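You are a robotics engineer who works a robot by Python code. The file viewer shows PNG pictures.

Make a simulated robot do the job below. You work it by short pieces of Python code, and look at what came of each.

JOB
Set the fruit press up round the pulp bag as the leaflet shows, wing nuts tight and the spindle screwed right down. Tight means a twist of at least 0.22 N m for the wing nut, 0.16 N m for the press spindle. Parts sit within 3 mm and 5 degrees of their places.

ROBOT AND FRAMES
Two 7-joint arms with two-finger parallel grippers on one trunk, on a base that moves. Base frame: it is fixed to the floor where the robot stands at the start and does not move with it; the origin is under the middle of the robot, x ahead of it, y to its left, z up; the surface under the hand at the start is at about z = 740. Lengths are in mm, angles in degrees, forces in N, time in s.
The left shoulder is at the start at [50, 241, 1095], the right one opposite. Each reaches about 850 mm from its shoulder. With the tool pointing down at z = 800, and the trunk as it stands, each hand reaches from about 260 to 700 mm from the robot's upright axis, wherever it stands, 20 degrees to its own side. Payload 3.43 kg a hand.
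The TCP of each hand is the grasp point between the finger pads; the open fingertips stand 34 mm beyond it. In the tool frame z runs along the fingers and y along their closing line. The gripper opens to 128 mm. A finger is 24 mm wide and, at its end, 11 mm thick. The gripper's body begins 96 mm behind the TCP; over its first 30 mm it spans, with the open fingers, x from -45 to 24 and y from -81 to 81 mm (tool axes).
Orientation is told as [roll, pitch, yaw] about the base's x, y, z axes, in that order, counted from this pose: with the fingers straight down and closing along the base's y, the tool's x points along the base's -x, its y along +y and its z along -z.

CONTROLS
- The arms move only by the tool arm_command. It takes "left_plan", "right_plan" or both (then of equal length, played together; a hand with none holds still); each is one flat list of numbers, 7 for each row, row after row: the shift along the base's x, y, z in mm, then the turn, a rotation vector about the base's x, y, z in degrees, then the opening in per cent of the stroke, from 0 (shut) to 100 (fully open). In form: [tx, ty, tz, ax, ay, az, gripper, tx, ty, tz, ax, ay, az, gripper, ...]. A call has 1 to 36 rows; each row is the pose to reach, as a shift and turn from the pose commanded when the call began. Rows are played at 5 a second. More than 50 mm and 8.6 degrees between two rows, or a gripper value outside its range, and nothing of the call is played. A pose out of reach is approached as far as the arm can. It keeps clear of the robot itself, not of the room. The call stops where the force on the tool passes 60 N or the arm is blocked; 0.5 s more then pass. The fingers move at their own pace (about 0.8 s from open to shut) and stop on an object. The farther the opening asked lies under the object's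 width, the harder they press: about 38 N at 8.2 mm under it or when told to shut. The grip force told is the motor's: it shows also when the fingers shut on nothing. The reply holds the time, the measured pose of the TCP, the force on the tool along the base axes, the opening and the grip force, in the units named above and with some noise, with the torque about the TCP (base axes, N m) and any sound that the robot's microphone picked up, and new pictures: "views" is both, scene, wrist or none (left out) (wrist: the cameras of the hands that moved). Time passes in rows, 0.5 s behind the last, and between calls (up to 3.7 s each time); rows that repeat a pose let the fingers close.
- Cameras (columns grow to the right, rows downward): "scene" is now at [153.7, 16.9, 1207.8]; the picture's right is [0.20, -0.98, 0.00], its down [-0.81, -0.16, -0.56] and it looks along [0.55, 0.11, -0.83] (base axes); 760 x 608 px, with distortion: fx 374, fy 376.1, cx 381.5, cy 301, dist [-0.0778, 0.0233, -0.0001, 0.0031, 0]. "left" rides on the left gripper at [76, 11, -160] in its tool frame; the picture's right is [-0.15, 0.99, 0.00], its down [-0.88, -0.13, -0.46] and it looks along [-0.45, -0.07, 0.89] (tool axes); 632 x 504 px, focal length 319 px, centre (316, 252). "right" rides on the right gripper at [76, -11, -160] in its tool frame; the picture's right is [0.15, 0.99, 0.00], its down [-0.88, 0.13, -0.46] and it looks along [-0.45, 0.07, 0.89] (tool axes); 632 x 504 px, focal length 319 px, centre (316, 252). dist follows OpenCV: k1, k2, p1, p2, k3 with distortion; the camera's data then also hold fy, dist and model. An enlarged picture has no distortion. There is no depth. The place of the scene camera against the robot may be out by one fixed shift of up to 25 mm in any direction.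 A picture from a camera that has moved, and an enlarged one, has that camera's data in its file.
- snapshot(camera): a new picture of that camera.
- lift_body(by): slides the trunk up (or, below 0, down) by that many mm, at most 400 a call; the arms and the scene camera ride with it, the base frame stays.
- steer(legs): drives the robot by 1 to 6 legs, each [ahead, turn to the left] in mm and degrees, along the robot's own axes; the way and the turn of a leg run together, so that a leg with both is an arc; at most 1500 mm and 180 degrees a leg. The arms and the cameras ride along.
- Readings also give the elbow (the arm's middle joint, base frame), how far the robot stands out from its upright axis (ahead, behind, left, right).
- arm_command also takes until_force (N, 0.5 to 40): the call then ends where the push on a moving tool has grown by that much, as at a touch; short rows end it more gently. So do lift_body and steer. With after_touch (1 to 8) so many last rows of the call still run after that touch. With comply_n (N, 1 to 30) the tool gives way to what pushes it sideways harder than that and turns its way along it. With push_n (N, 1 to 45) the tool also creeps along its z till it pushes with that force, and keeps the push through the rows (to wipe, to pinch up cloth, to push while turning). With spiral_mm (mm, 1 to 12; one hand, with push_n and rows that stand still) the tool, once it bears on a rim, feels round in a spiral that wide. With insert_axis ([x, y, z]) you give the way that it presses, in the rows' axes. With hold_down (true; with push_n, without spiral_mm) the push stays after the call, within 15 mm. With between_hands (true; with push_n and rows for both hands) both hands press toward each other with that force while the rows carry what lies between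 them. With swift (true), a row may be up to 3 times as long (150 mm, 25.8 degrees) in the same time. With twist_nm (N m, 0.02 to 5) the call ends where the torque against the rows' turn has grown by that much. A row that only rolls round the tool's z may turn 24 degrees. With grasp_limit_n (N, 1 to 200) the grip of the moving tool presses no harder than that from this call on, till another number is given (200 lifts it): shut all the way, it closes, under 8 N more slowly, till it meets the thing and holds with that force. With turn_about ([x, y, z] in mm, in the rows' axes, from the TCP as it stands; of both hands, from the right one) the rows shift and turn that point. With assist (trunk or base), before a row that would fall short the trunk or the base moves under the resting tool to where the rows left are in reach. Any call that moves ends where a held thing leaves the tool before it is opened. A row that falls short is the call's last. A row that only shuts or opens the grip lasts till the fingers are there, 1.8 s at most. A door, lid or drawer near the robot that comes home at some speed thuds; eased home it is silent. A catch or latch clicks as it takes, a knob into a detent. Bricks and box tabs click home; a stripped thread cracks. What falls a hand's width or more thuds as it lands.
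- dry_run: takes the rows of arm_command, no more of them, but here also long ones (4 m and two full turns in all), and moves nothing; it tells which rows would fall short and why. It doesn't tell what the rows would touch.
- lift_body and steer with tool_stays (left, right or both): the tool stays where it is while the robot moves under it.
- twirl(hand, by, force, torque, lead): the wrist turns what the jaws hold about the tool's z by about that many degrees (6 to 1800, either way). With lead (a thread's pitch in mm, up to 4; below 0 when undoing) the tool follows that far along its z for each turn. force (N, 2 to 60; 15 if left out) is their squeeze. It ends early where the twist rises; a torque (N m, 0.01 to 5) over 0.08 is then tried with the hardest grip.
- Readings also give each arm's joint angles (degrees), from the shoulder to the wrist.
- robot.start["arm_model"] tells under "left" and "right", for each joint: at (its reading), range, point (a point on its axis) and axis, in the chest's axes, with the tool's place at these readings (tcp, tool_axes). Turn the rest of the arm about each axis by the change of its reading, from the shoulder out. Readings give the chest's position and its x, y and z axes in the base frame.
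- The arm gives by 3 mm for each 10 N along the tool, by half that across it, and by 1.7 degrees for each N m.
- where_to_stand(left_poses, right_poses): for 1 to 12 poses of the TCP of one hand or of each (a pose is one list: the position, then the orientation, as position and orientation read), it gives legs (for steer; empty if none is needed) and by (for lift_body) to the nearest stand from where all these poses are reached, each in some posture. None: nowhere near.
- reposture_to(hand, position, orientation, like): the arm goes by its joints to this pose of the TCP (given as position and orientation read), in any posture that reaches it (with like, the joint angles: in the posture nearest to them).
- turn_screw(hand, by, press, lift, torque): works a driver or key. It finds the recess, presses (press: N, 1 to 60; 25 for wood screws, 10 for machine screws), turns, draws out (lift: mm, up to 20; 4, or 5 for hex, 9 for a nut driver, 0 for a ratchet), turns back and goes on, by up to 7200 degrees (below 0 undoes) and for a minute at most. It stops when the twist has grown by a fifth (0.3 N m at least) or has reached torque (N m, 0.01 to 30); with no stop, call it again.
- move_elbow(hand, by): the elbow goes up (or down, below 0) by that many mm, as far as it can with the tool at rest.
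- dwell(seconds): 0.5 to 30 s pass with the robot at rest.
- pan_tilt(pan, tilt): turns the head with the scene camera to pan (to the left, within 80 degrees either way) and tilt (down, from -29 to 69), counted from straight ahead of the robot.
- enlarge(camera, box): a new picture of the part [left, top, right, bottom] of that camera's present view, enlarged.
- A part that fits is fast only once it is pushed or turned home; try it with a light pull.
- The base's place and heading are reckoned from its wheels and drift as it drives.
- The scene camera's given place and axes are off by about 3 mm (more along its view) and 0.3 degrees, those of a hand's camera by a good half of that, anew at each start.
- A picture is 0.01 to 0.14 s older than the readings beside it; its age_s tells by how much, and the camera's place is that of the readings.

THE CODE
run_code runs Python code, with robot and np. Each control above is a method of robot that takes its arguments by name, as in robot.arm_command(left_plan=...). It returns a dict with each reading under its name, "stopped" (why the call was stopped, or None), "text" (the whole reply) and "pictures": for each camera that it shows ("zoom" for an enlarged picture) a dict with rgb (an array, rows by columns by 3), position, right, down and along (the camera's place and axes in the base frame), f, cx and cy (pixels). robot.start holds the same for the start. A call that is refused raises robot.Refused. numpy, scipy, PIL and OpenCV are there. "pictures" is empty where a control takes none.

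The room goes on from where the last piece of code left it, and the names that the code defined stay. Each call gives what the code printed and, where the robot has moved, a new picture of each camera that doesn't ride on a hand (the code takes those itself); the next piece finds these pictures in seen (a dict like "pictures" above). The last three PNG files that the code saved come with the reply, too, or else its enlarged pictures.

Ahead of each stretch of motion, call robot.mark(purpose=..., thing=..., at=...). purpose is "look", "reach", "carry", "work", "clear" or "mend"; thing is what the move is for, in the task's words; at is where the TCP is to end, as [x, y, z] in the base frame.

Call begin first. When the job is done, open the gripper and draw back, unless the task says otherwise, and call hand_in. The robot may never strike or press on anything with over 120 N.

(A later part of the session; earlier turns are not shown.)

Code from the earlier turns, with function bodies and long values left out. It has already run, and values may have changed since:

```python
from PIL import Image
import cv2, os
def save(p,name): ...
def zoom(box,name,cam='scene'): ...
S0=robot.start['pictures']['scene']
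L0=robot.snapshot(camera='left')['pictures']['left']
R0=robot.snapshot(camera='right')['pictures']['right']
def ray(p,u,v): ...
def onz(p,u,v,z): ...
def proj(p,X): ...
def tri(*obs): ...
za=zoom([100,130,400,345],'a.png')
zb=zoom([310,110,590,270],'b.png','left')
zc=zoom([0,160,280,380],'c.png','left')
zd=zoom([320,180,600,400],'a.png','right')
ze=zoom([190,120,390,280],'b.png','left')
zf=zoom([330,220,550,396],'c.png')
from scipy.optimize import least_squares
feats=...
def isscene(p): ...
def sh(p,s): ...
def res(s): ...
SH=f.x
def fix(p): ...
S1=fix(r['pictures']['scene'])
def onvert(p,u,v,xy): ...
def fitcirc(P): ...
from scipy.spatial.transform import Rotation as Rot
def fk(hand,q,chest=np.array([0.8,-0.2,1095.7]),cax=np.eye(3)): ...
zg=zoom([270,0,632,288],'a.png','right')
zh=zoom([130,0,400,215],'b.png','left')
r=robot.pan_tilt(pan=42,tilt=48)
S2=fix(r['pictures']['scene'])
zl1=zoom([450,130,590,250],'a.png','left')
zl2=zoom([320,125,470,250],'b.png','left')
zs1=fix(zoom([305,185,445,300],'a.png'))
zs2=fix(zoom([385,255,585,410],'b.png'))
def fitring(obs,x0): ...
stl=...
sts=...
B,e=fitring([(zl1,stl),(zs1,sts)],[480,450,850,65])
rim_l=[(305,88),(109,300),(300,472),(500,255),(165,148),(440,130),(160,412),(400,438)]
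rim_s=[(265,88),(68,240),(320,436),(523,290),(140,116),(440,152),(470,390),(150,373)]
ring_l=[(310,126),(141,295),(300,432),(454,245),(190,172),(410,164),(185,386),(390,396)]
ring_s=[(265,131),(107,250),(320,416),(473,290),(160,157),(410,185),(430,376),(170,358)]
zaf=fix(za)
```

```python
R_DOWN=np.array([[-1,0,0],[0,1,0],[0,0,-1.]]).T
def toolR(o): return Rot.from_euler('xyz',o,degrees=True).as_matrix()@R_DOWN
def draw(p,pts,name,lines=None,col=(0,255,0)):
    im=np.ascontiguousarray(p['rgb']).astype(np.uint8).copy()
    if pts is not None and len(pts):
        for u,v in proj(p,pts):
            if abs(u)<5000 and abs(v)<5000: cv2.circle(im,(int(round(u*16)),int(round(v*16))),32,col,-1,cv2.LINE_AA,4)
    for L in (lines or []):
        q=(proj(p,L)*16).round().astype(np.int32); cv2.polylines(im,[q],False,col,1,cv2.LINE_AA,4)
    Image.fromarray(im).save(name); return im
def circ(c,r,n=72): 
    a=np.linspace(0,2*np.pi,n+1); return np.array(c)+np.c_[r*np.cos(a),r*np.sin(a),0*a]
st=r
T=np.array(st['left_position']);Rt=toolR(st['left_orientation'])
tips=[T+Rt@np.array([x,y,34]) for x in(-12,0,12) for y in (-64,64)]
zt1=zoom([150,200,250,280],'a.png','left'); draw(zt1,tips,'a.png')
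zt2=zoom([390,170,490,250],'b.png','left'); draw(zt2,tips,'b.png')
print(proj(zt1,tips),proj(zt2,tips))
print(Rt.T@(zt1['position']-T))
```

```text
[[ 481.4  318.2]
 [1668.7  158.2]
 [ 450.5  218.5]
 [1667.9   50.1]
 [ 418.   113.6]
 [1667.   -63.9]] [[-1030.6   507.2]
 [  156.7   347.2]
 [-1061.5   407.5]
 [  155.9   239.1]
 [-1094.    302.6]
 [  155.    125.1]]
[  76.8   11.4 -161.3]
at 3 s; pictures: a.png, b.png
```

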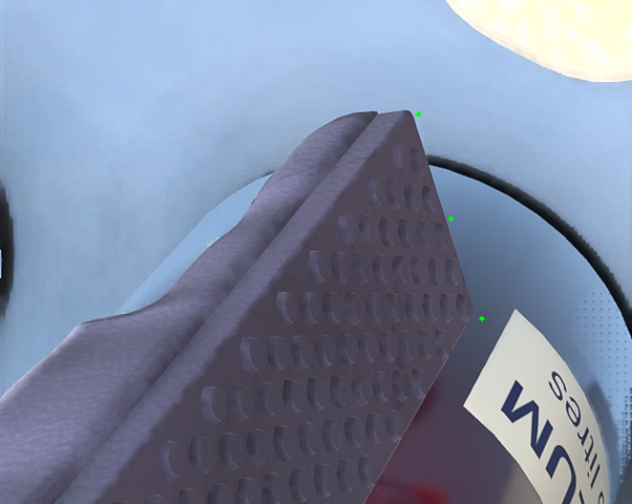

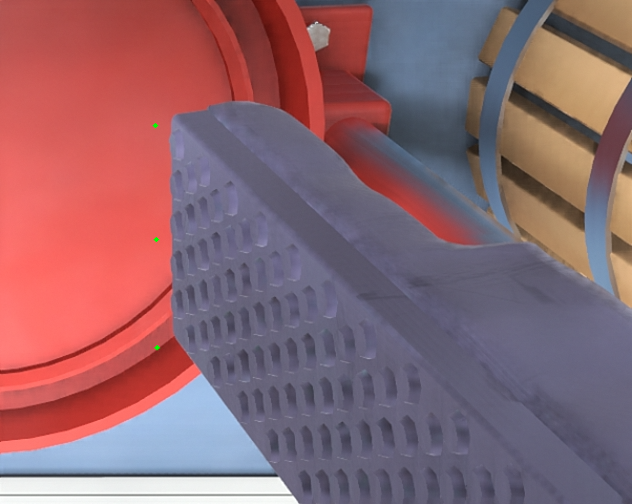

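```python
from scipy.interpolate import PchipInterpolator
ST=dict(st)
LOG=[]
def upd(r,show=True,hands=('left','right')):
    global ST
    if 'left_position' in r or 'right_position' in r: ST.update({k:v for k,v in r.items() if k not in('pictures','text')})
    LOG.append({k:v for k,v in r.items() if k!='pictures'})
    if show:
        print('t',r.get('t'),'stopped:',r.get('stopped'))
        for h in hands:
            print(' ',h,ST[h+'_position'],ST[h+'_orientation'],'F',ST[h+'_contact_force'],'M',ST[h+'_wrist_torque'],'w',ST[h+'_gripper_width'],'g',ST[h+'_grasp_force'],'\n    q',ST[h+'_joint angles'],'elbow',ST[h+'_elbow'])
        print('  chest',ST['chest position'],'base',ST['robot x, y, heading'])
        known=set(robot.start.keys())
        for k,v in r.items():
            if k not in known: print('  ',k,':',v)
    return r
def pos(h): return np.array(ST[h+'_position'],float)
def ori(h): return np.array(ST[h+'_orientation'],float)
GR={'left':100.,'right':100.}
def pc(mm): return float(np.clip(mm/128*100,0,100))
def plan(h,wps,v=40,w=7.5,blend=30,ease=True,nmin=1):
    # wps: (pos, [roll,pitch,yaw] (yaw unwrapped from the present one) or None, grip % or None)
    K=[np.r_[pos(h),ori(h),GR[h]]]
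    for p,o,g in wps:
        k=K[-1].copy()
        if p is not None:k[:3]=p
        if o is not None:k[3:6]=o if np.ndim(o) else [0,0,o]
        if g is not None:k[6]=g
        K.append(k)
    K=np.array(K)
    def cost(a,b): return max(np.linalg.norm(b[:3]-a[:3])/v,np.linalg.norm(b[3:6]-a[3:6])/w,1e-6)
    D=[K[0]]
    bl=blend if np.ndim(blend) else [blend]*len(K)
    for i in range(1,len(K)-1):
        la=np.linalg.norm(K[i,:3]-K[i-1,:3])+1e-6; lb=np.linalg.norm(K[i+1,:3]-K[i,:3])+1e-6
        a=K[i]+(K[i-1]-K[i])*min(.5,bl[i-1]/la); b=K[i]+(K[i+1]-K[i])*min(.5,bl[i-1]/lb)
        for t in np.linspace(0,1,12): D.append((1-t)**2*a+2*t*(1-t)*K[i]+t*t*b)
    D.append(K[-1]); D=np.array(D)
    c=np.r_[0,np.cumsum([cost(a,b) for a,b in zip(D[:-1],D[1:])])]
    n=max(nmin,1)
    while True:
        sp=np.ones(n)
        if ease and n>=2:
            sp=np.minimum(1,np.minimum((np.arange(n)+1)/2.5,(n-np.arange(n))/3.2))
        if sp.sum()>=c[-1]: break
        n+=1
    s_=np.cumsum(sp)/sp.sum()*c[-1]
    W=np.array([[np.interp(x,c,D[:,j]) for j in range(7)] for x in s_])
    R0_=Rot.from_euler('xyz',K[0,3:6],degrees=True); rows=[]; prev=np.zeros(3)
    for x in W:
        rv=(Rot.from_euler('xyz',x[3:6],degrees=True)*R0_.inv()).as_rotvec(degrees=True)
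        nr=np.linalg.norm(rv)
        if nr>90:
            alt=rv*(1-360/nr)
            if np.linalg.norm(alt-prev)<np.linalg.norm(rv-prev): rv=alt
        prev=rv; rows.append(np.r_[x[:3]-K[0,:3],rv,x[6]])
    return np.array(rows),W
def flat(rows): return [float(round(x,3)) for x in np.array(rows).ravel()]
def dry(h,wps,**k):
    rows,W=plan(h,wps,**k); print(len(rows),'rows:',robot.dry_run(**{h+'_plan':flat(rows)})['text']); return W
VIEWS=[]
def keep(r):
    for c,p in r.get('pictures',{}).items():
        if c in('left','right'):
            p['cam']=c;p['T']=pos(c);p['R']=toolR(ori(c));VIEWS.append(p)
def go(h,wps,v=40,w=7.5,blend=30,ease=True,nmin=1,hold=0,show=True,**kw):
    rows,W=plan(h,wps,v,w,blend,ease,nmin)
    if hold: rows=np.vstack([rows]+[rows[-1:]]*hold)
    r=robot.arm_command(**{h+'_plan':flat(rows)},**kw); GR[h]=float(W[-1,6]); upd(r,show,(h,)); keep(r); return r
def grip(h,g,**kw):
    r=robot.arm_command(**{h+'_plan':[0,0,0,0,0,0,float(g)]},**kw); GR[h]=float(g); upd(r,True,(h,)); keep(r); return r
a=np.radians(168); Bc=np.array([495,435.]); G=Bc+61*np.array([np.cos(a),np.sin(a)]); print(G)
W=dry('left',[([G[0]-10,G[1]-60,1060],65,60),([*G,935],78,pc(45))],blend=80)
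W=dry('left',[([*G,935],78,pc(45)),([*G,850],78,pc(45)),([*G,1110],78,pc(45)),([415,235,1110],78,0),([415,235,905],78,0)],v=100,w=20)
```

```text
[435.3 447.7]
14 rows: every row is in reach
14 rows: every row is in reach
at 3 s; pictures: scene
```

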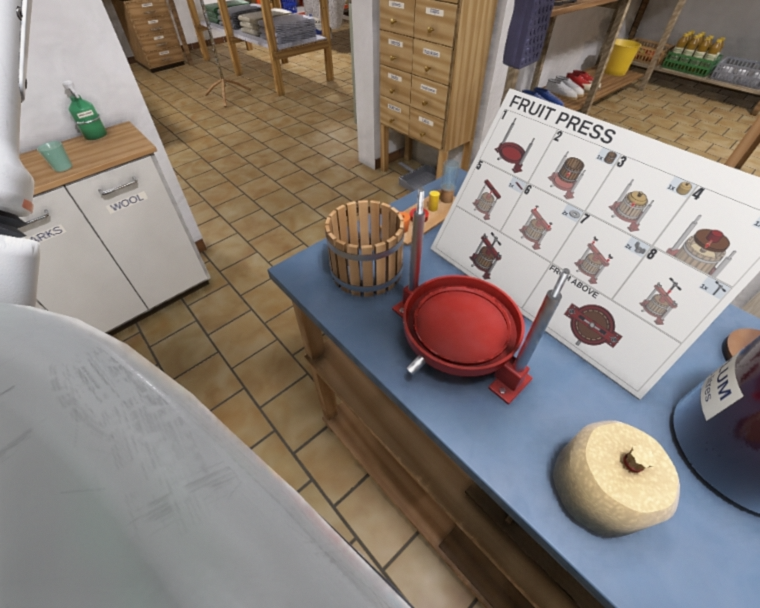

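```python
L0['cam']='left';L0['T']=np.array(robot.start['left_position']);L0['R']=toolR([0,0,0]);VIEWS.append(L0)
R0['cam']='right';R0['T']=np.array(robot.start['right_position']);R0['R']=toolR([0,0,0]);VIEWS.append(R0)
robot.mark(purpose='reach',thing='basket',at=[435,448,850])
r=go('left',[([395,225,1110],28,100)],views='wrist'); L1=r['pictures']['left']; save(L1,'a.png')
def zoomat(cam,p,X,half,name):
    u,v=proj(p,X)[0]; H,Wd=p['rgb'].shape[:2]; hh=half*H/Wd
    u=np.clip(u,half,Wd-half); v=np.clip(v,hh,H-hh)
    z=zoom([int(u-half),int(v-hh),int(u+half),int(v+hh)],name,cam)
    if cam!='scene': z['cam']=cam; z['T']=pos(cam); z['R']=toolR(ori(cam))
    return z
L1z=zoomat('left',L1,[475,222,795],85,'L1z.png')
L1a=zoomat('left',L1,[464,120,950],55,'L1a.png')
L1b=zoomat('left',L1,[488,322,950],55,'L1b.png')
if not r['stopped']:
    r=go('left',[([428,400,1060],66,55),([*G,930],78,pc(45))],blend=70,views='wrist'); L2=r['pictures']['left']; save(L1,'a.png'); save(L2,'b.png')
    L2z=zoomat('left',L2,[480,440,855],130,'c.png')
```

```text
t 5.0 stopped: None
  left [393.9, 223.7, 1110.1] [-0.1, 0.0, 28.1] F [-0.2, 0.7, -1.0] M [-0.02, 0.0, 0.03] w 128.1 g 0.0 
    q [137.3, 45.5, -105.0, 99.5, -54.5, 103.9, -97.9] elbow [209.3, 448.7, 1260.9]
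  chest [0.8, -0.2, 1095.8] base [1.7, 0.1, -0.3]
   left joints allow a turn about the tool's z of : [80.0, -290.0]
t 7.9 stopped: None
  left [435.5, 448.0, 928.3] [0.2, -0.1, 77.7] F [-0.3, -0.2, -0.1] M [-0.06, 0.03, -0.03] w 44.3 g 0.1 
    q [125.1, 72.1, -121.1, 94.6, -79.7, 92.0, -82.4] elbow [149.3, 529.6, 1147.1]
  chest [0.8, -0.2, 1095.9] base [1.7, 0.1, -0.3]
   left joints allow a turn about the tool's z of : [90.0, -250.0]
at 8 s; pictures: scene, a.png, b.png, c.png
```

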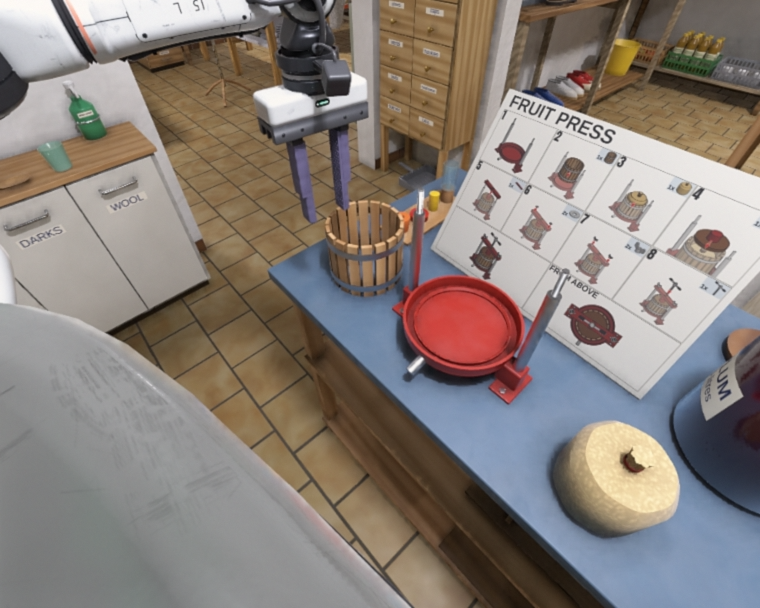

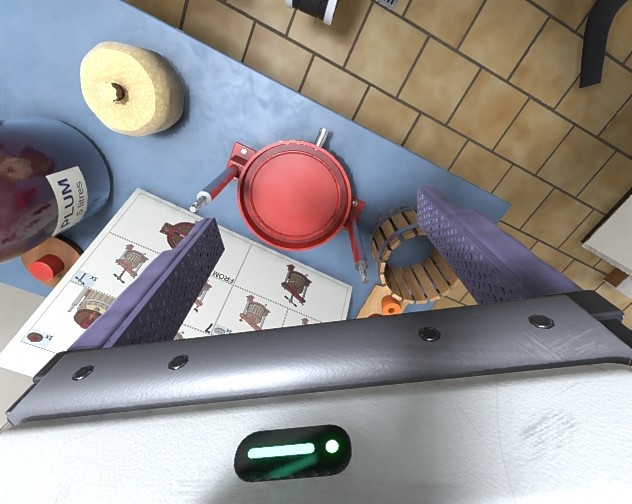

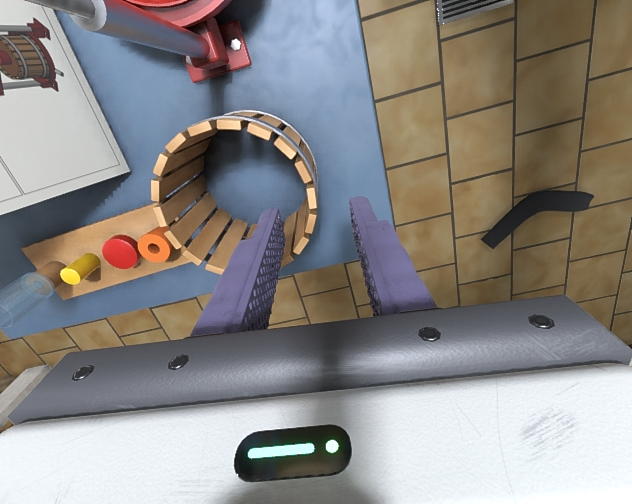

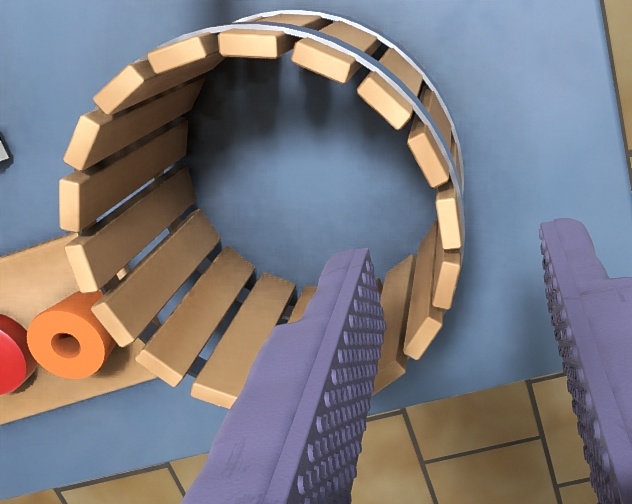

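View /workdir/runs/start0/L1z.png

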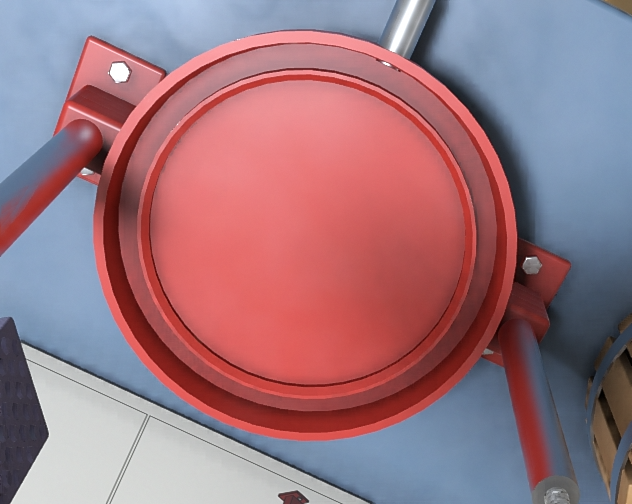

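View /workdir/runs/start0/L1a.png

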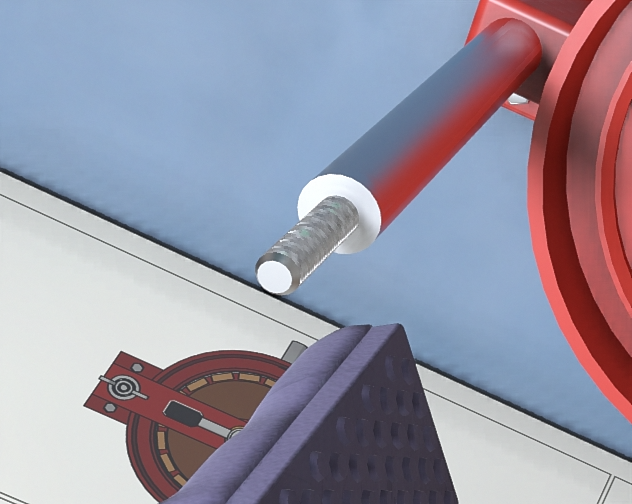

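View /workdir/runs/start0/L1b.png

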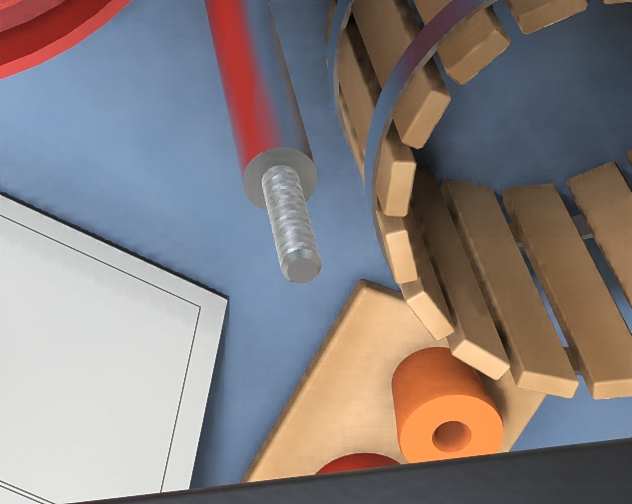

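```python
def raw(p): 
    q=sh(p,-SH); q['cam']='scene'; q['hd']=-0.3; return q
for p in (S0,za,zf): p['cam']='scene'; p['hd']=-0.3
for p in (zb,zc,ze,zh,zl1,zl2,zt1,zt2): p['cam']='left'
for p in (zd,zg): p['cam']='right'
rs1,rs2,rS1,rS2=raw(zs1),raw(zs2),raw(S1),raw(S2)
CAL=np.zeros(21); CAL[18:]=SH
def cal(p,c=None):
    c=CAL if c is None else c
    i={'left':0,'right':6,'scene':12}[p['cam']]
    A=np.array([p['right'],p['down'],p['along']],float).T
    U,_,Vt=np.linalg.svd(A);A=U@Vt
    q=dict(p); q['position']=np.array(p['position'])+A@c[i:i+3]
    if i==12: q['position']=q['position']+Rot.from_euler('z',p['hd'],degrees=True).apply(c[18:21])
    A=A@Rot.from_rotvec(c[i+3:i+6],degrees=True).as_matrix()
    q['right'],q['down'],q['along']=A.T
    return q
F={k:list(v) for k,v in feats.items() if k in('frame','corner','knot','bolt','spoutdraw','spout')}
F['bolt']+=[(zl2,70,225),(rs2,440,517),(L1z,119,72)]
F['studR']=[(zl2,103,457),(rs2,683,70),(za,658,161),(L1a,275,276)]
F['studL']=[(rs1,625,23),(za,251,80),(L1b,301,268)]
F['shR']=[(zl2,96,413),(rs2,638,162),(za,662,225),(L1a,339,214)]
F['shL']=[(rs1,615,152),(za,282,145),(L1b,280,179)]
F['boltL']=[(L1z,532,266),(L2,236,44),(zt2,317,36)]
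F['lfBL']=[(L1b,200,306),(rs1,699,327),(za,397,228)]
F['lfM']=[(L1z,148,416),(rs2,513,209),(ze,562,405)]
st2=[(250,45),(323,61),(384,100),(428,155),(447,219),(445,280),(424,337),(183,54),(120,87),(83,141),(69,203),(80,266),(112,324),(160,369)]
for p,pts in((zl1,stl),(rs1,sts),(L2z,st2)):
    for u,v in pts:
        X=onz(cal(p),u,v,857); an=np.degrees(np.arctan2(X[1]-434,X[0]-494)); k=int(round((an-7)/20))%18
        F.setdefault('st%d'%k,[]).append((p,u,v))
PRI=np.array([1.7,1.7,2.5,.18,.18,.18]*2+[3,3,4,.3,.3,.3,14,14,14])
def bres(c,F):
    out=[]
    cache={}
    for k,obs in F.items():
        o=[]
        for p,u,v in obs:
            if id(p) not in cache: cache[id(p)]=cal(p,c)
            o.append((cache[id(p)],u,v))
        X,e=tri(*o)
        for p,u,v in o:
            oo,d=ray(p,u,v); dist=np.linalg.norm(X-oo); sg=np.hypot(1.2*dist/p['f'],0.25)*(2 if k.startswith('st') and k[2].isdigit() else 1)
            out+=list((np.eye(3)-np.outer(d,d))@(X-oo)/sg)
    return np.r_[out,c/PRI]
f=least_squares(bres,CAL,args=(F,),loss='soft_l1',x_scale=PRI); CAL=f.x
np.set_printoptions(precision=2,suppress=True)
print(CAL.reshape(-1,3)); print(np.sqrt(np.diag(np.linalg.inv(f.jac.T@f.jac))).reshape(-1,3))
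def ctri(*obs): return tri(*[(cal(p),u,v) for p,u,v in obs])
PT={}
for k,obs in F.items():
    X,e=ctri(*obs); PT[k]=X; print(k,X,np.array(e))
print(fitcirc([PT['st%d'%k] for k in range(18)]))
```

```text
[[-0.93  0.45  0.64]
 [-0.3   0.03 -0.25]
 [ 0.71  1.62  0.98]
 [-0.02  0.01 -0.  ]
 [-0.11  0.91 -1.2 ]
 [-0.17 -0.53  0.09]
 [ 5.88  9.26 -0.04]]
[[1.36 1.37 2.01]
 [0.17 0.12 0.18]
 [1.7  1.85 2.39]
 [0.15 0.15 0.16]
 [1.93 2.35 2.89]
 [0.18 0.16 0.15]
 [1.34 2.05 4.23]]
frame [573.46 -27.92 747.06] [0.19 0.26 0.19]
corner [568.48 -35.13 740.69] [0.15 0.28 0.25]
knot [411.34 -34.36 847.49] [0.31 0.87 0.79]
bolt [446.93 119.94 747.62] [0.27 0.42 0.34 0.54 0.82]
spout [371.08 227.51 774.32] [0.8  0.74 0.2 ]
spoutdraw [588.75  72.85 752.38] [0.07 0.6  0.54]
studR [467.2  117.17 964.84] [0.84 0.14 0.36 0.45]
studL [484.71 314.24 967.43] [0.48 0.13 0.36]
shR [466.78 117.24 929.8 ] [0.86 0.55 0.26 0.21]
shL [485.44 314.86 931.2 ] [0.58 0.46 0.27]
boltL [466.6  320.51 746.14] [1.25 0.9  0.67]
lfBL [628.36 373.23 749.8 ] [1.16 2.04 2.4 ]
lfM [599.71 173.08 751.77] [0.81 0.45 1.08]
st10 [444.28 406.3  849.85] [0.45 0.34 0.21]
st9 [437.96 425.97 850.57] [0.21 0.22 0.1 ]
st8 [439.32 447.27 850.07] [0.4  0.34 0.61]
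st7 [447.4  466.52 850.53] [0.44 0.21 0.61]
st6 [462.5  483.96 848.68] [0.16 0.18 0.04]
st5 [480.87 492.46 850.37] [0.14 0.14]
st4 [501.36 493.9  851.81] [0.07 0.07]
st3 [522.18 489.26 851.96] [0.15 0.15]
st2 [541.92 479.7  849.52] [0.25 0.25]
st1 [554.55 462.67 849.18] [0.06 0.6  0.61]
st0 [560.35 441.51 849.68] [0.34 0.41 0.45]
st17 [559.   419.83 849.32] [0.53 0.39 0.38]
st16 [549.9  400.55 849.42] [0.42 0.46 0.1 ]
st15 [535.14 385.44 849.23] [0.82 0.97 0.17]
st14 [517.02 375.73 848.73] [0.42 0.67 0.67]
st13 [495.61 373.81 848.78] [0.57 0.9  1.42]
st12 [475.29 378.54 849.24] [0.1  0.77 0.69]
st11 [457.19 389.8  849.65] [0.28 0.59 0.6 ]
(array([499.23, 434.28]), np.float64(61.146183531870996), array([ 0.4 ,  1.03,  1.18, -1.57, -1.49, -0.14,  0.64, -0.11,  0.15,
        0.68,  0.51,  0.06, -0.48, -0.56,  0.05, -0.52, -0.27,  0.35]))
at 8 s; pictures: none, as the robot has not moved
```

```python
rim_1=[(300,30),(93,230),(305,441),(518,235),(160,84),(450,88),(155,380),(455,382)]
print('rim',fitring([(cal(zl2),rim_l),(cal(rs2),rim_s),(cal(L1z),rim_1)],[475,222,780,90]))
ring_1=[(305,70),(137,230),(310,399),(477,235),(190,112),(425,116),(186,350),(428,352)]
print('ring',fitring([(cal(zl2),ring_l),(cal(rs2),ring_s),(cal(L1z),ring_1)],[475,222,780,70]))
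robot.mark(purpose='reach',thing='basket',at=[439.2,447.2,848])
r=go('left',[([439.2,447.2,848],78,pc(36))],v=30)
r=grip('left',0,views='wrist'); L3=r['pictures']['left']; save(L3,'a.png')
```

```text
rim (array([477.  , 217.28, 802.75,  86.57]), np.float64(1.6271895224144024))
ring (array([477.95, 217.28, 791.41,  70.83]), np.float64(1.3319625024394581))
t 9.3 stopped: None
  left [437.7, 446.6, 849.6] [0.0, 0.2, 78.2] F [-0.6, 0.4, -0.6] M [-0.03, 0.02, -0.01] w 35.8 g 0.0 
    q [116.9, 72.3, -125.2, 95.5, -82.7, 79.9, -81.8] elbow [152.6, 530.7, 1134.3]
  chest [0.8, -0.2, 1096.1] base [1.7, 0.1, -0.3]
   left joints allow a turn about the tool's z of : [90.0, -250.0]
t 10.1 stopped: None
  left [437.8, 446.6, 849.7] [0.1, 0.2, 78.2] F [-0.2, 0.9, 0.8] M [0.01, 0.09, 0.03] w 6.5 g 37.9 
    q [116.9, 72.3, -125.2, 95.4, -82.7, 79.9, -81.8] elbow [152.4, 533.8, 1134.4]
  chest [0.8, -0.2, 1096.1] base [1.7, 0.1, -0.3]
   left_mean force : [0.24, -0.05, 0.15]
   right_mean force : [0.3, -0.16, 0.15]
   left joints allow a turn about the tool's z of : [90.0, -250.0]
at 10 s; pictures: scene, a.png
```

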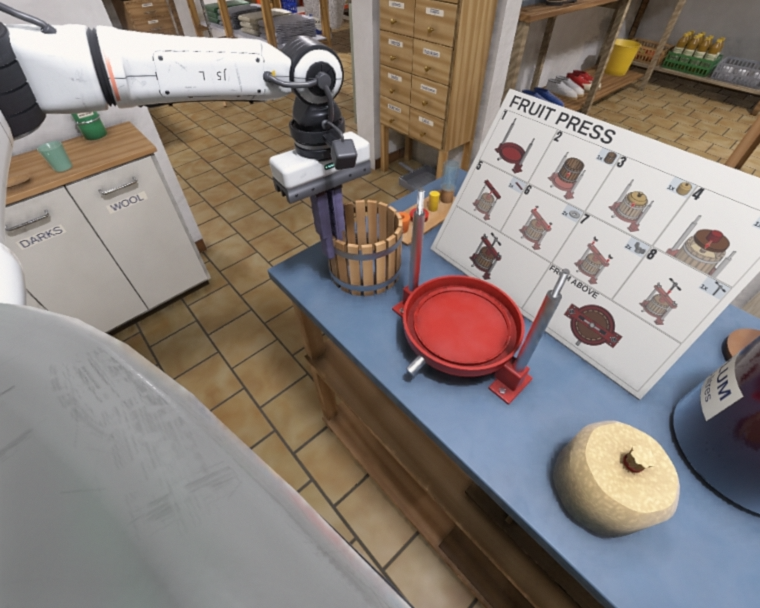

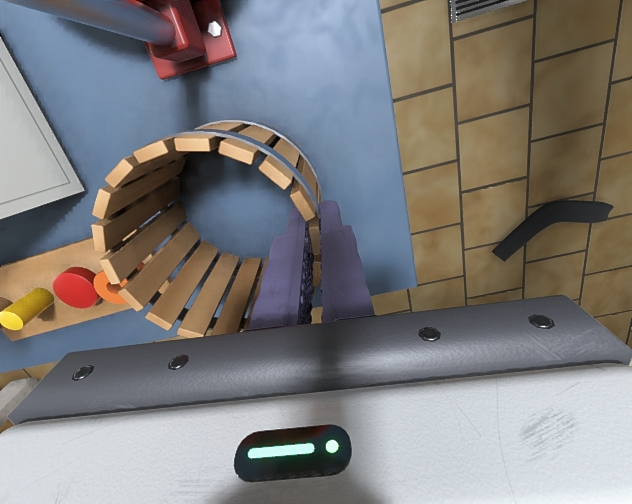

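```python
robot.mark(purpose='carry',thing='basket',at=[417,229,895])
r=go('left',[([438,447,1100],78,None),([417,229,1100],78,None),([417,229,920],78,None)],v=38,blend=55,views='both'); L4=r['pictures']['left']; save(L4,'a.png')
def scn(r=None):
    p=(r or robot.snapshot(camera='scene'))['pictures']['scene']; p['cam']='scene'; p['hd']=ST['robot x, y, heading'][2]; return p
def zat(cam,X,half,name):
    p=robot.snapshot(camera=cam)['pictures'][cam]; p['cam']=cam; p['hd']=ST['robot x, y, heading'][2]
    z=zoomat(cam,cal(p),X,half,name); z['cam']=cam; z['hd']=p['hd']; return z
L4z=zat('left',[470,216,805],120,'b.png')
S4z=zat('scene',[476,216,840],110,'c.png')
```

```text
t 14.2 stopped: None
  left [416.6, 229.9, 919.4] [0.2, 0.0, 78.2] F [0.1, 0.4, -1.3] M [0.0, 0.16, 0.02] w 6.5 g 38.1 
    q [120.4, 50.3, -115.9, 112.5, -73.0, 81.6, -45.3] elbow [236.4, 465.9, 1193.4]
  chest [0.9, -0.1, 1095.8] base [1.7, 0.1, -0.3]
   left joints allow a turn about the tool's z of : [130.0, -220.0]
at 14 s; pictures: scene, a.png, b.png, c.png
```

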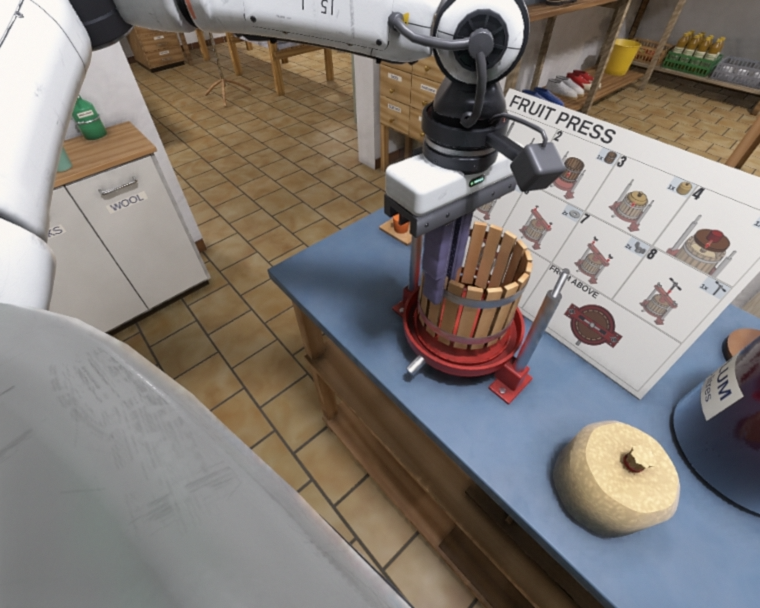

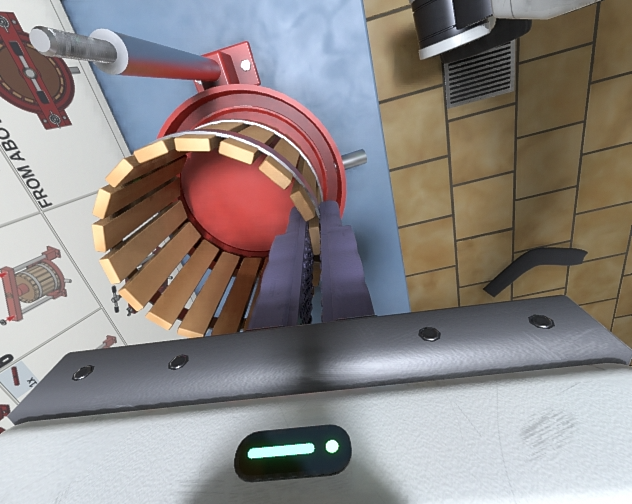

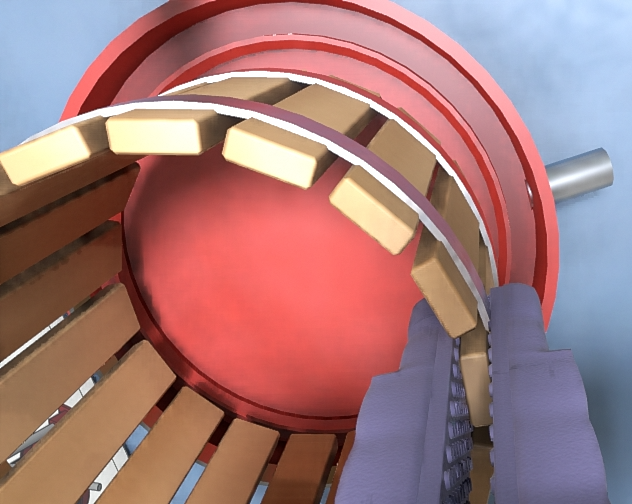

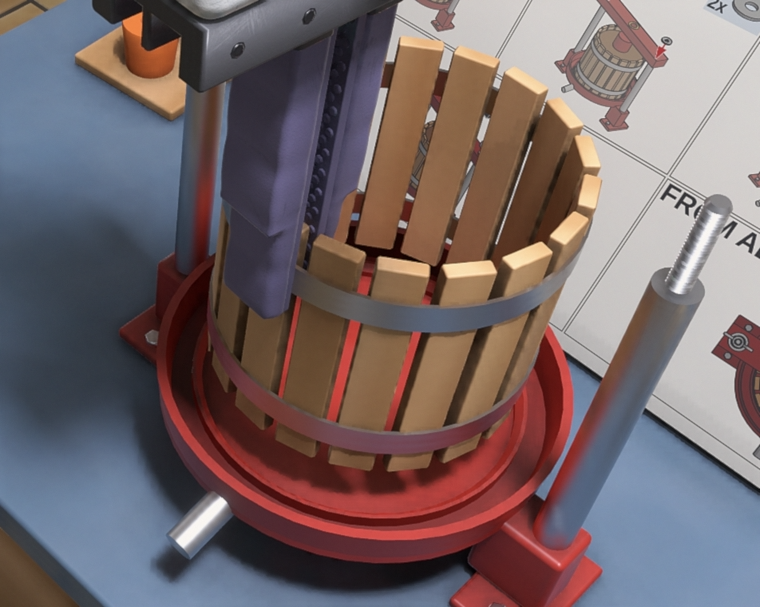

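```python
L4a=zoom([10,0,140,104],'c.png','left'); L4a['cam']='left'
print('foot scene',fitcirc([onz(cal(S4z),u,v,809.5) for u,v in [(221,387),(251,424),(297,452),(351,468),(409,469),(460,456)]]))
print('foot wrist inner',fitcirc([onz(cal(L4z),u,v,809.5) for u,v in [(131,186),(121,247),(132,308),(163,360),(205,400),(257,425),(312,433)]]))
print('top wrist',fitcirc([onz(cal(L4),u,v,919.5) for u,v in [(195,145),(238,152),(276,173),(302,203),(153,151),(121,172),(102,202),(100,237),(111,271),(133,300),(162,323)]]))
print('ring wrist',fitcirc([onz(cal(L4z),u,v,791.4) for u,v in [(150,90),(200,53),(280,34),(380,54),(450,110),(495,190),(511,260)]]))
print('rim wrist',fitcirc([onz(cal(L4z),u,v,802.7) for u,v in [(62,118),(100,55),(150,12),(420,2),(480,52),(530,130),(560,240),(553,310)]]))
ls=[circ([477,217,791.4],70.8),circ([477,217,802.7],86.5)]
draw(cal(L4z),None,'a.png',ls);draw(cal(S4z),None,'b.png',ls);
```

```text
foot scene (array([480.62, 221.  ]), np.float64(66.03306483466531), array([-0.24,  0.37,  0.03, -0.09, -0.29,  0.22]))
foot wrist inner (array([478.15, 221.35]), np.float64(58.67953419655158), array([ 0.25, -0.29, -0.03, -0.21,  0.31,  0.21, -0.25]))
top wrist (array([476.78, 220.43]), np.float64(61.80317536521213), array([-0.34,  0.22,  0.31, -0.42,  0.14,  0.04,  0.41, -0.21, -0.33,
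       -0.46,  0.63]))
ring wrist (array([477.99, 218.95]), np.float64(71.39778411597422), array([-0.23,  0.03,  0.1 ,  0.69, -0.34, -1.08,  0.81]))
rim wrist (array([473.25, 216.19]), np.float64(85.04785762626156), array([ 0.59, -0.25, -0.88,  1.23,  0.31, -1.21, -0.32,  0.5 ]))
at 14 s; pictures: c.png, a.png, b.png
```

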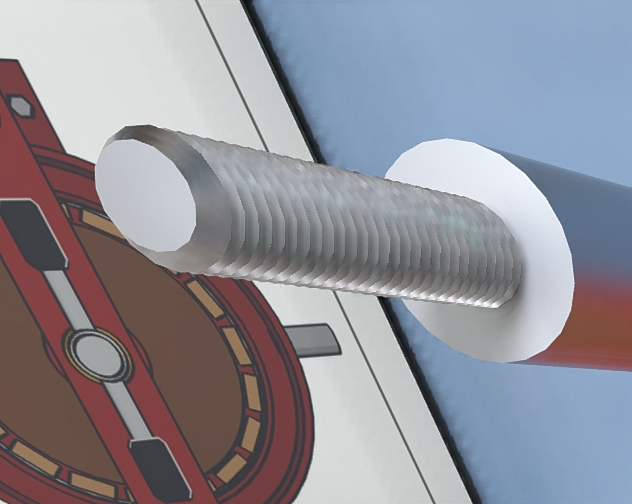

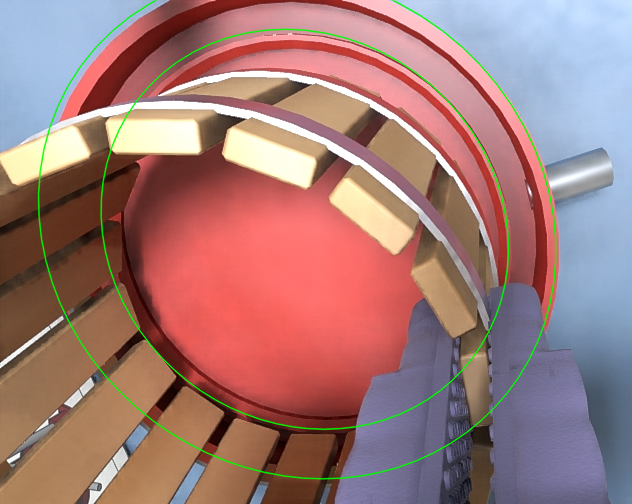

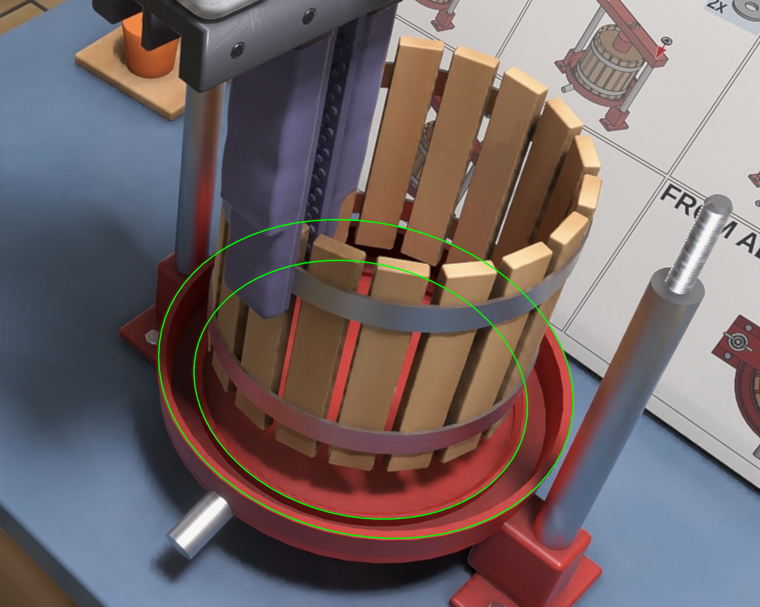

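```python
F['studR'].append((L4a,146,195)); F['shR'].append((L4a,478,250)); F['bolt'].append((L4,245,65.5)); F['spout'].append((L4z,609,166))
def bundle():
    global CAL
    f=least_squares(bres,CAL,args=(F,),loss='soft_l1',x_scale=PRI); CAL=f.x; print(CAL.reshape(-1,3).round(2).tolist())
    for k,obs in F.items():
        X,e=ctri(*obs); PT[k]=X
        if not(k.startswith('st') and k[2].isdigit()): print(k,X,np.array(e))
bundle()
print('foot scene',fitcirc([onz(cal(S4z),u,v,809.5) for u,v in [(221,387),(251,424),(297,452),(351,468),(409,469),(460,456)]]))
print('foot wrist inner',fitcirc([onz(cal(L4z),u,v,809.5) for u,v in [(131,186),(121,247),(132,308),(163,360),(205,400),(257,425),(312,433)]]))
print('ring',fitring([(cal(zl2),ring_l),(cal(rs2),ring_s),(cal(L1z),ring_1),(cal(L4z),[(150,90),(200,53),(280,34),(380,54),(450,110),(495,190),(511,260)])],[475,222,780,70]))
r=go('left',[([415.6,227.0,908],78,None),([415.6,227.0,888],78,None)],v=5,blend=3,ease=False,until_force=7,views='wrist')
L5z=zat('left',[470,216,790],120,'b.png')
S5z=zat('scene',[476,216,820],100,'c.png')
```

```text
[[-0.32, -1.55, -0.9], [-0.27, -0.17, -0.0], [1.63, 0.51, -0.13], [0.04, 0.09, 0.06], [0.51, 2.59, -2.6], [0.03, -0.31, 0.31], [4.65, 12.03, -1.04]]
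frame [567.6  -27.93 752.23] [0.11 0.15 0.11]
corner [562.64 -35.06 745.93] [0.2  0.37 0.3 ]
knot [407.52 -33.82 850.19] [0.36 0.64 0.46]
bolt [443.32 119.38 751.73] [0.3  0.29 0.22 0.78 1.2  0.55]
spout [367.82 226.08 779.08] [1.08 1.11 0.13 0.45]
spoutdraw [583.1   71.9  757.57] [0.24 0.69 0.49]
studR [463.62 116.57 966.46] [1.17 0.15 0.24 0.85 0.33]
studL [481.75 312.12 969.47] [0.42 0.16 0.4 ]
shR [463.13 116.67 931.76] [0.98 0.57 0.24 0.67 0.39]
shL [482.4  312.63 933.64] [0.45 0.34 0.31]
boltL [464.09 318.41 749.69] [1.34 0.44 0.99]
lfBL [623.4  368.86 755.68] [1.11 2.27 2.42]
lfM [594.39 171.22 757.09] [1.02 0.48 1.14]
foot scene (array([479.94, 220.81]), np.float64(65.93238888637309), array([-0.23,  0.37,  0.02, -0.09, -0.29,  0.22]))
foot wrist inner (array([477.46, 218.64]), np.float64(58.76186514911897), array([ 0.25, -0.29, -0.03, -0.21,  0.31,  0.21, -0.25]))
ring (array([474.88, 215.77, 794.91,  70.33]), np.float64(1.2970000447924364))
t 16.1 stopped: stopped in row 7 (left hand): the force on the tool changed by as much as was asked; the commanded pose now lies on the row's line, as far along as the tool got
  left [415.7, 228.4, 896.9] [-0.6, 0.0, 77.9] F [-1.1, 1.7, 0.1] M [0.03, 0.03, 0.1] w 6.4 g 37.9 
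    q [119.2, 49.9, -118.5, 113.9, -75.6, 77.6, -44.3] elbow [242.1, 468.7, 1189.0]
  chest [0.8, 0.0, 1095.9] base [1.7, 0.1, -0.3]
   left joints allow a turn about the tool's z of : [130.0, -220.0]
   stopped in row 7 (left hand) : the force on the tool changed by as much as was asked; the commanded pose now lies on the row's line, as far along as the tool got
at 16 s; pictures: scene, b.png, c.png
```

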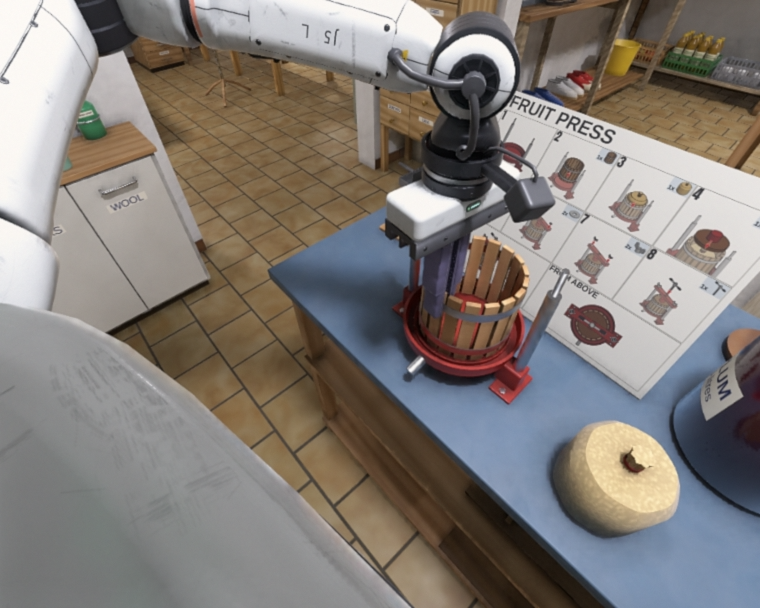

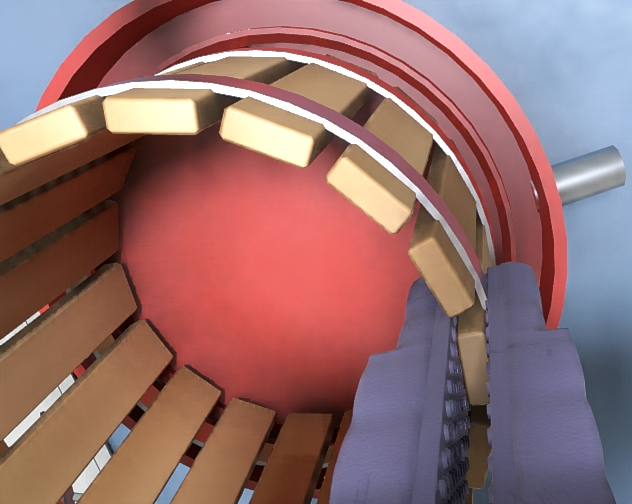

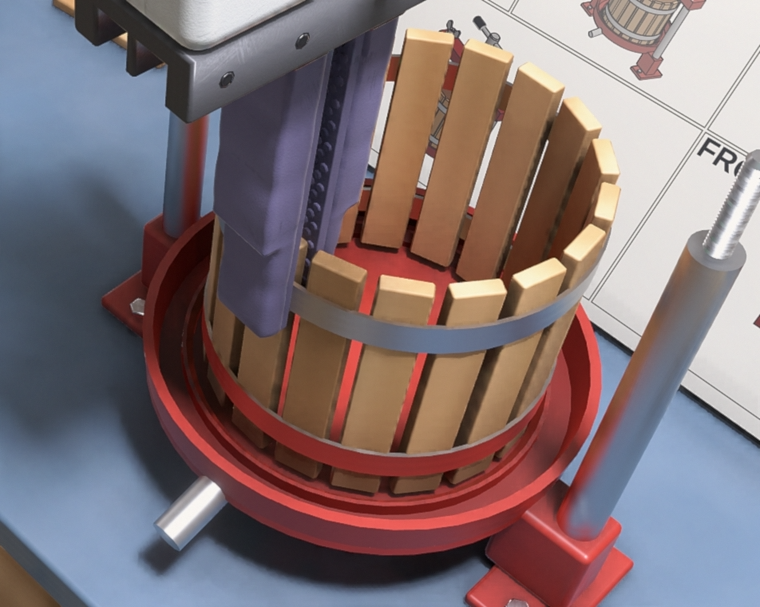

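```python
a1=zat('scene',[420,190,790],62,'a.png')
a2=zat('scene',[530,250,790],62,'b.png')
a3=zat('left',[510,265,790],52,'c.png')
```

```text
at 16 s; pictures: a.png, b.png, c.png
```

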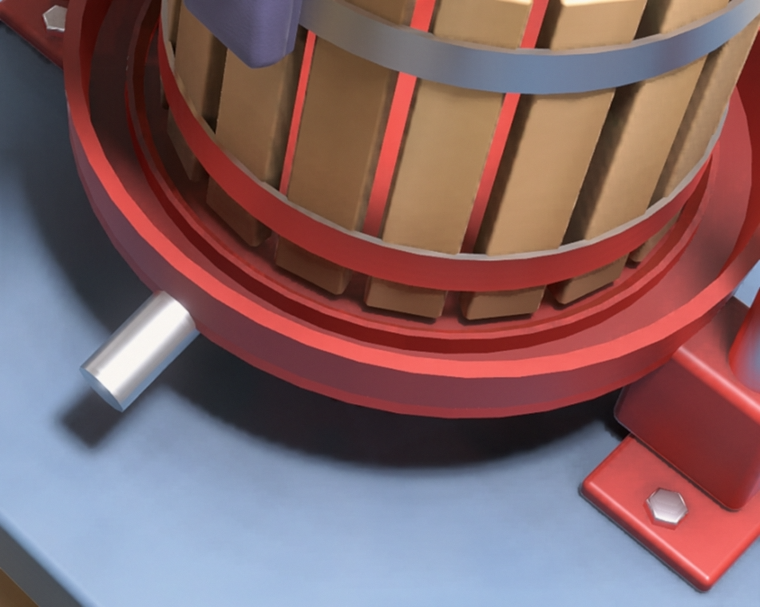

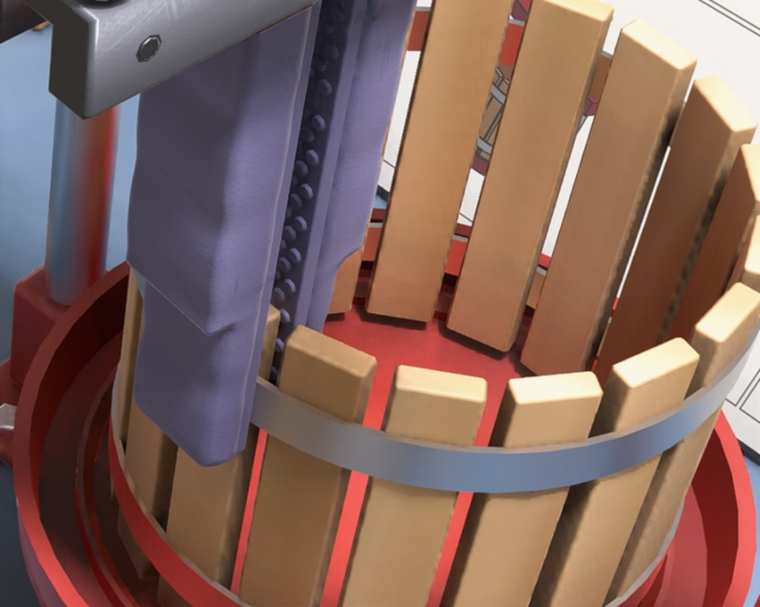

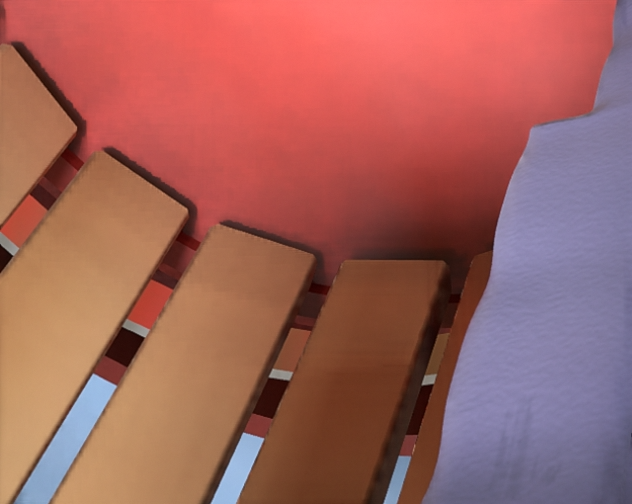

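```python
def fitc_r(P,r,x0):
    P=np.array(P)[:,:2]; f=least_squares(lambda c:np.linalg.norm(P-c,axis=1)-r,x0); return f.x,f.fun
zr=792
ft=[onz(cal(a1),u,v,zr) for u,v in [(180,162),(228,234),(308,285),(403,313),(498,316),(588,293),(648,253)]]
rg=[onz(cal(a1),u,v,zr) for u,v in [(137,115),(163,190),(215,252),(300,305),(400,332),(500,333),(600,305),(665,255),(700,190)]]
print(fitcirc(ft),fitcirc(rg)); print(fitc_r(ft,65,[476,218]),fitc_r(rg,66.5,[476,218]))
im=Image.fromarray(a1['rgb']).crop((110,90,450,360)).resize((1020,810),Image.LANCZOS); im.save('a.png')
im=Image.fromarray(a1['rgb']).crop((420,90,760,360)).resize((1020,810),Image.LANCZOS); im.save('b.png')
```

```text
(array([475.41, 215.48]), np.float64(64.13277412380869), array([-0.63,  0.88,  0.25, -0.37, -0.45, -0.03,  0.33])) (array([473.82, 216.66]), np.float64(68.50699117266483), array([-0.59,  0.24,  0.59,  0.36, -0.36, -0.58, -0.04,  0.16,  0.21]))
(array([476.34, 215.97]), array([-0.93,  0.86,  0.39, -0.18, -0.33, -0.09,  0.03])) (array([471.65, 215.3 ]), array([ 0.84,  0.88,  0.64, -0.02, -0.9 , -1.01, -0.01,  0.81,  1.62]))
at 16 s; pictures: a.png, b.png
```

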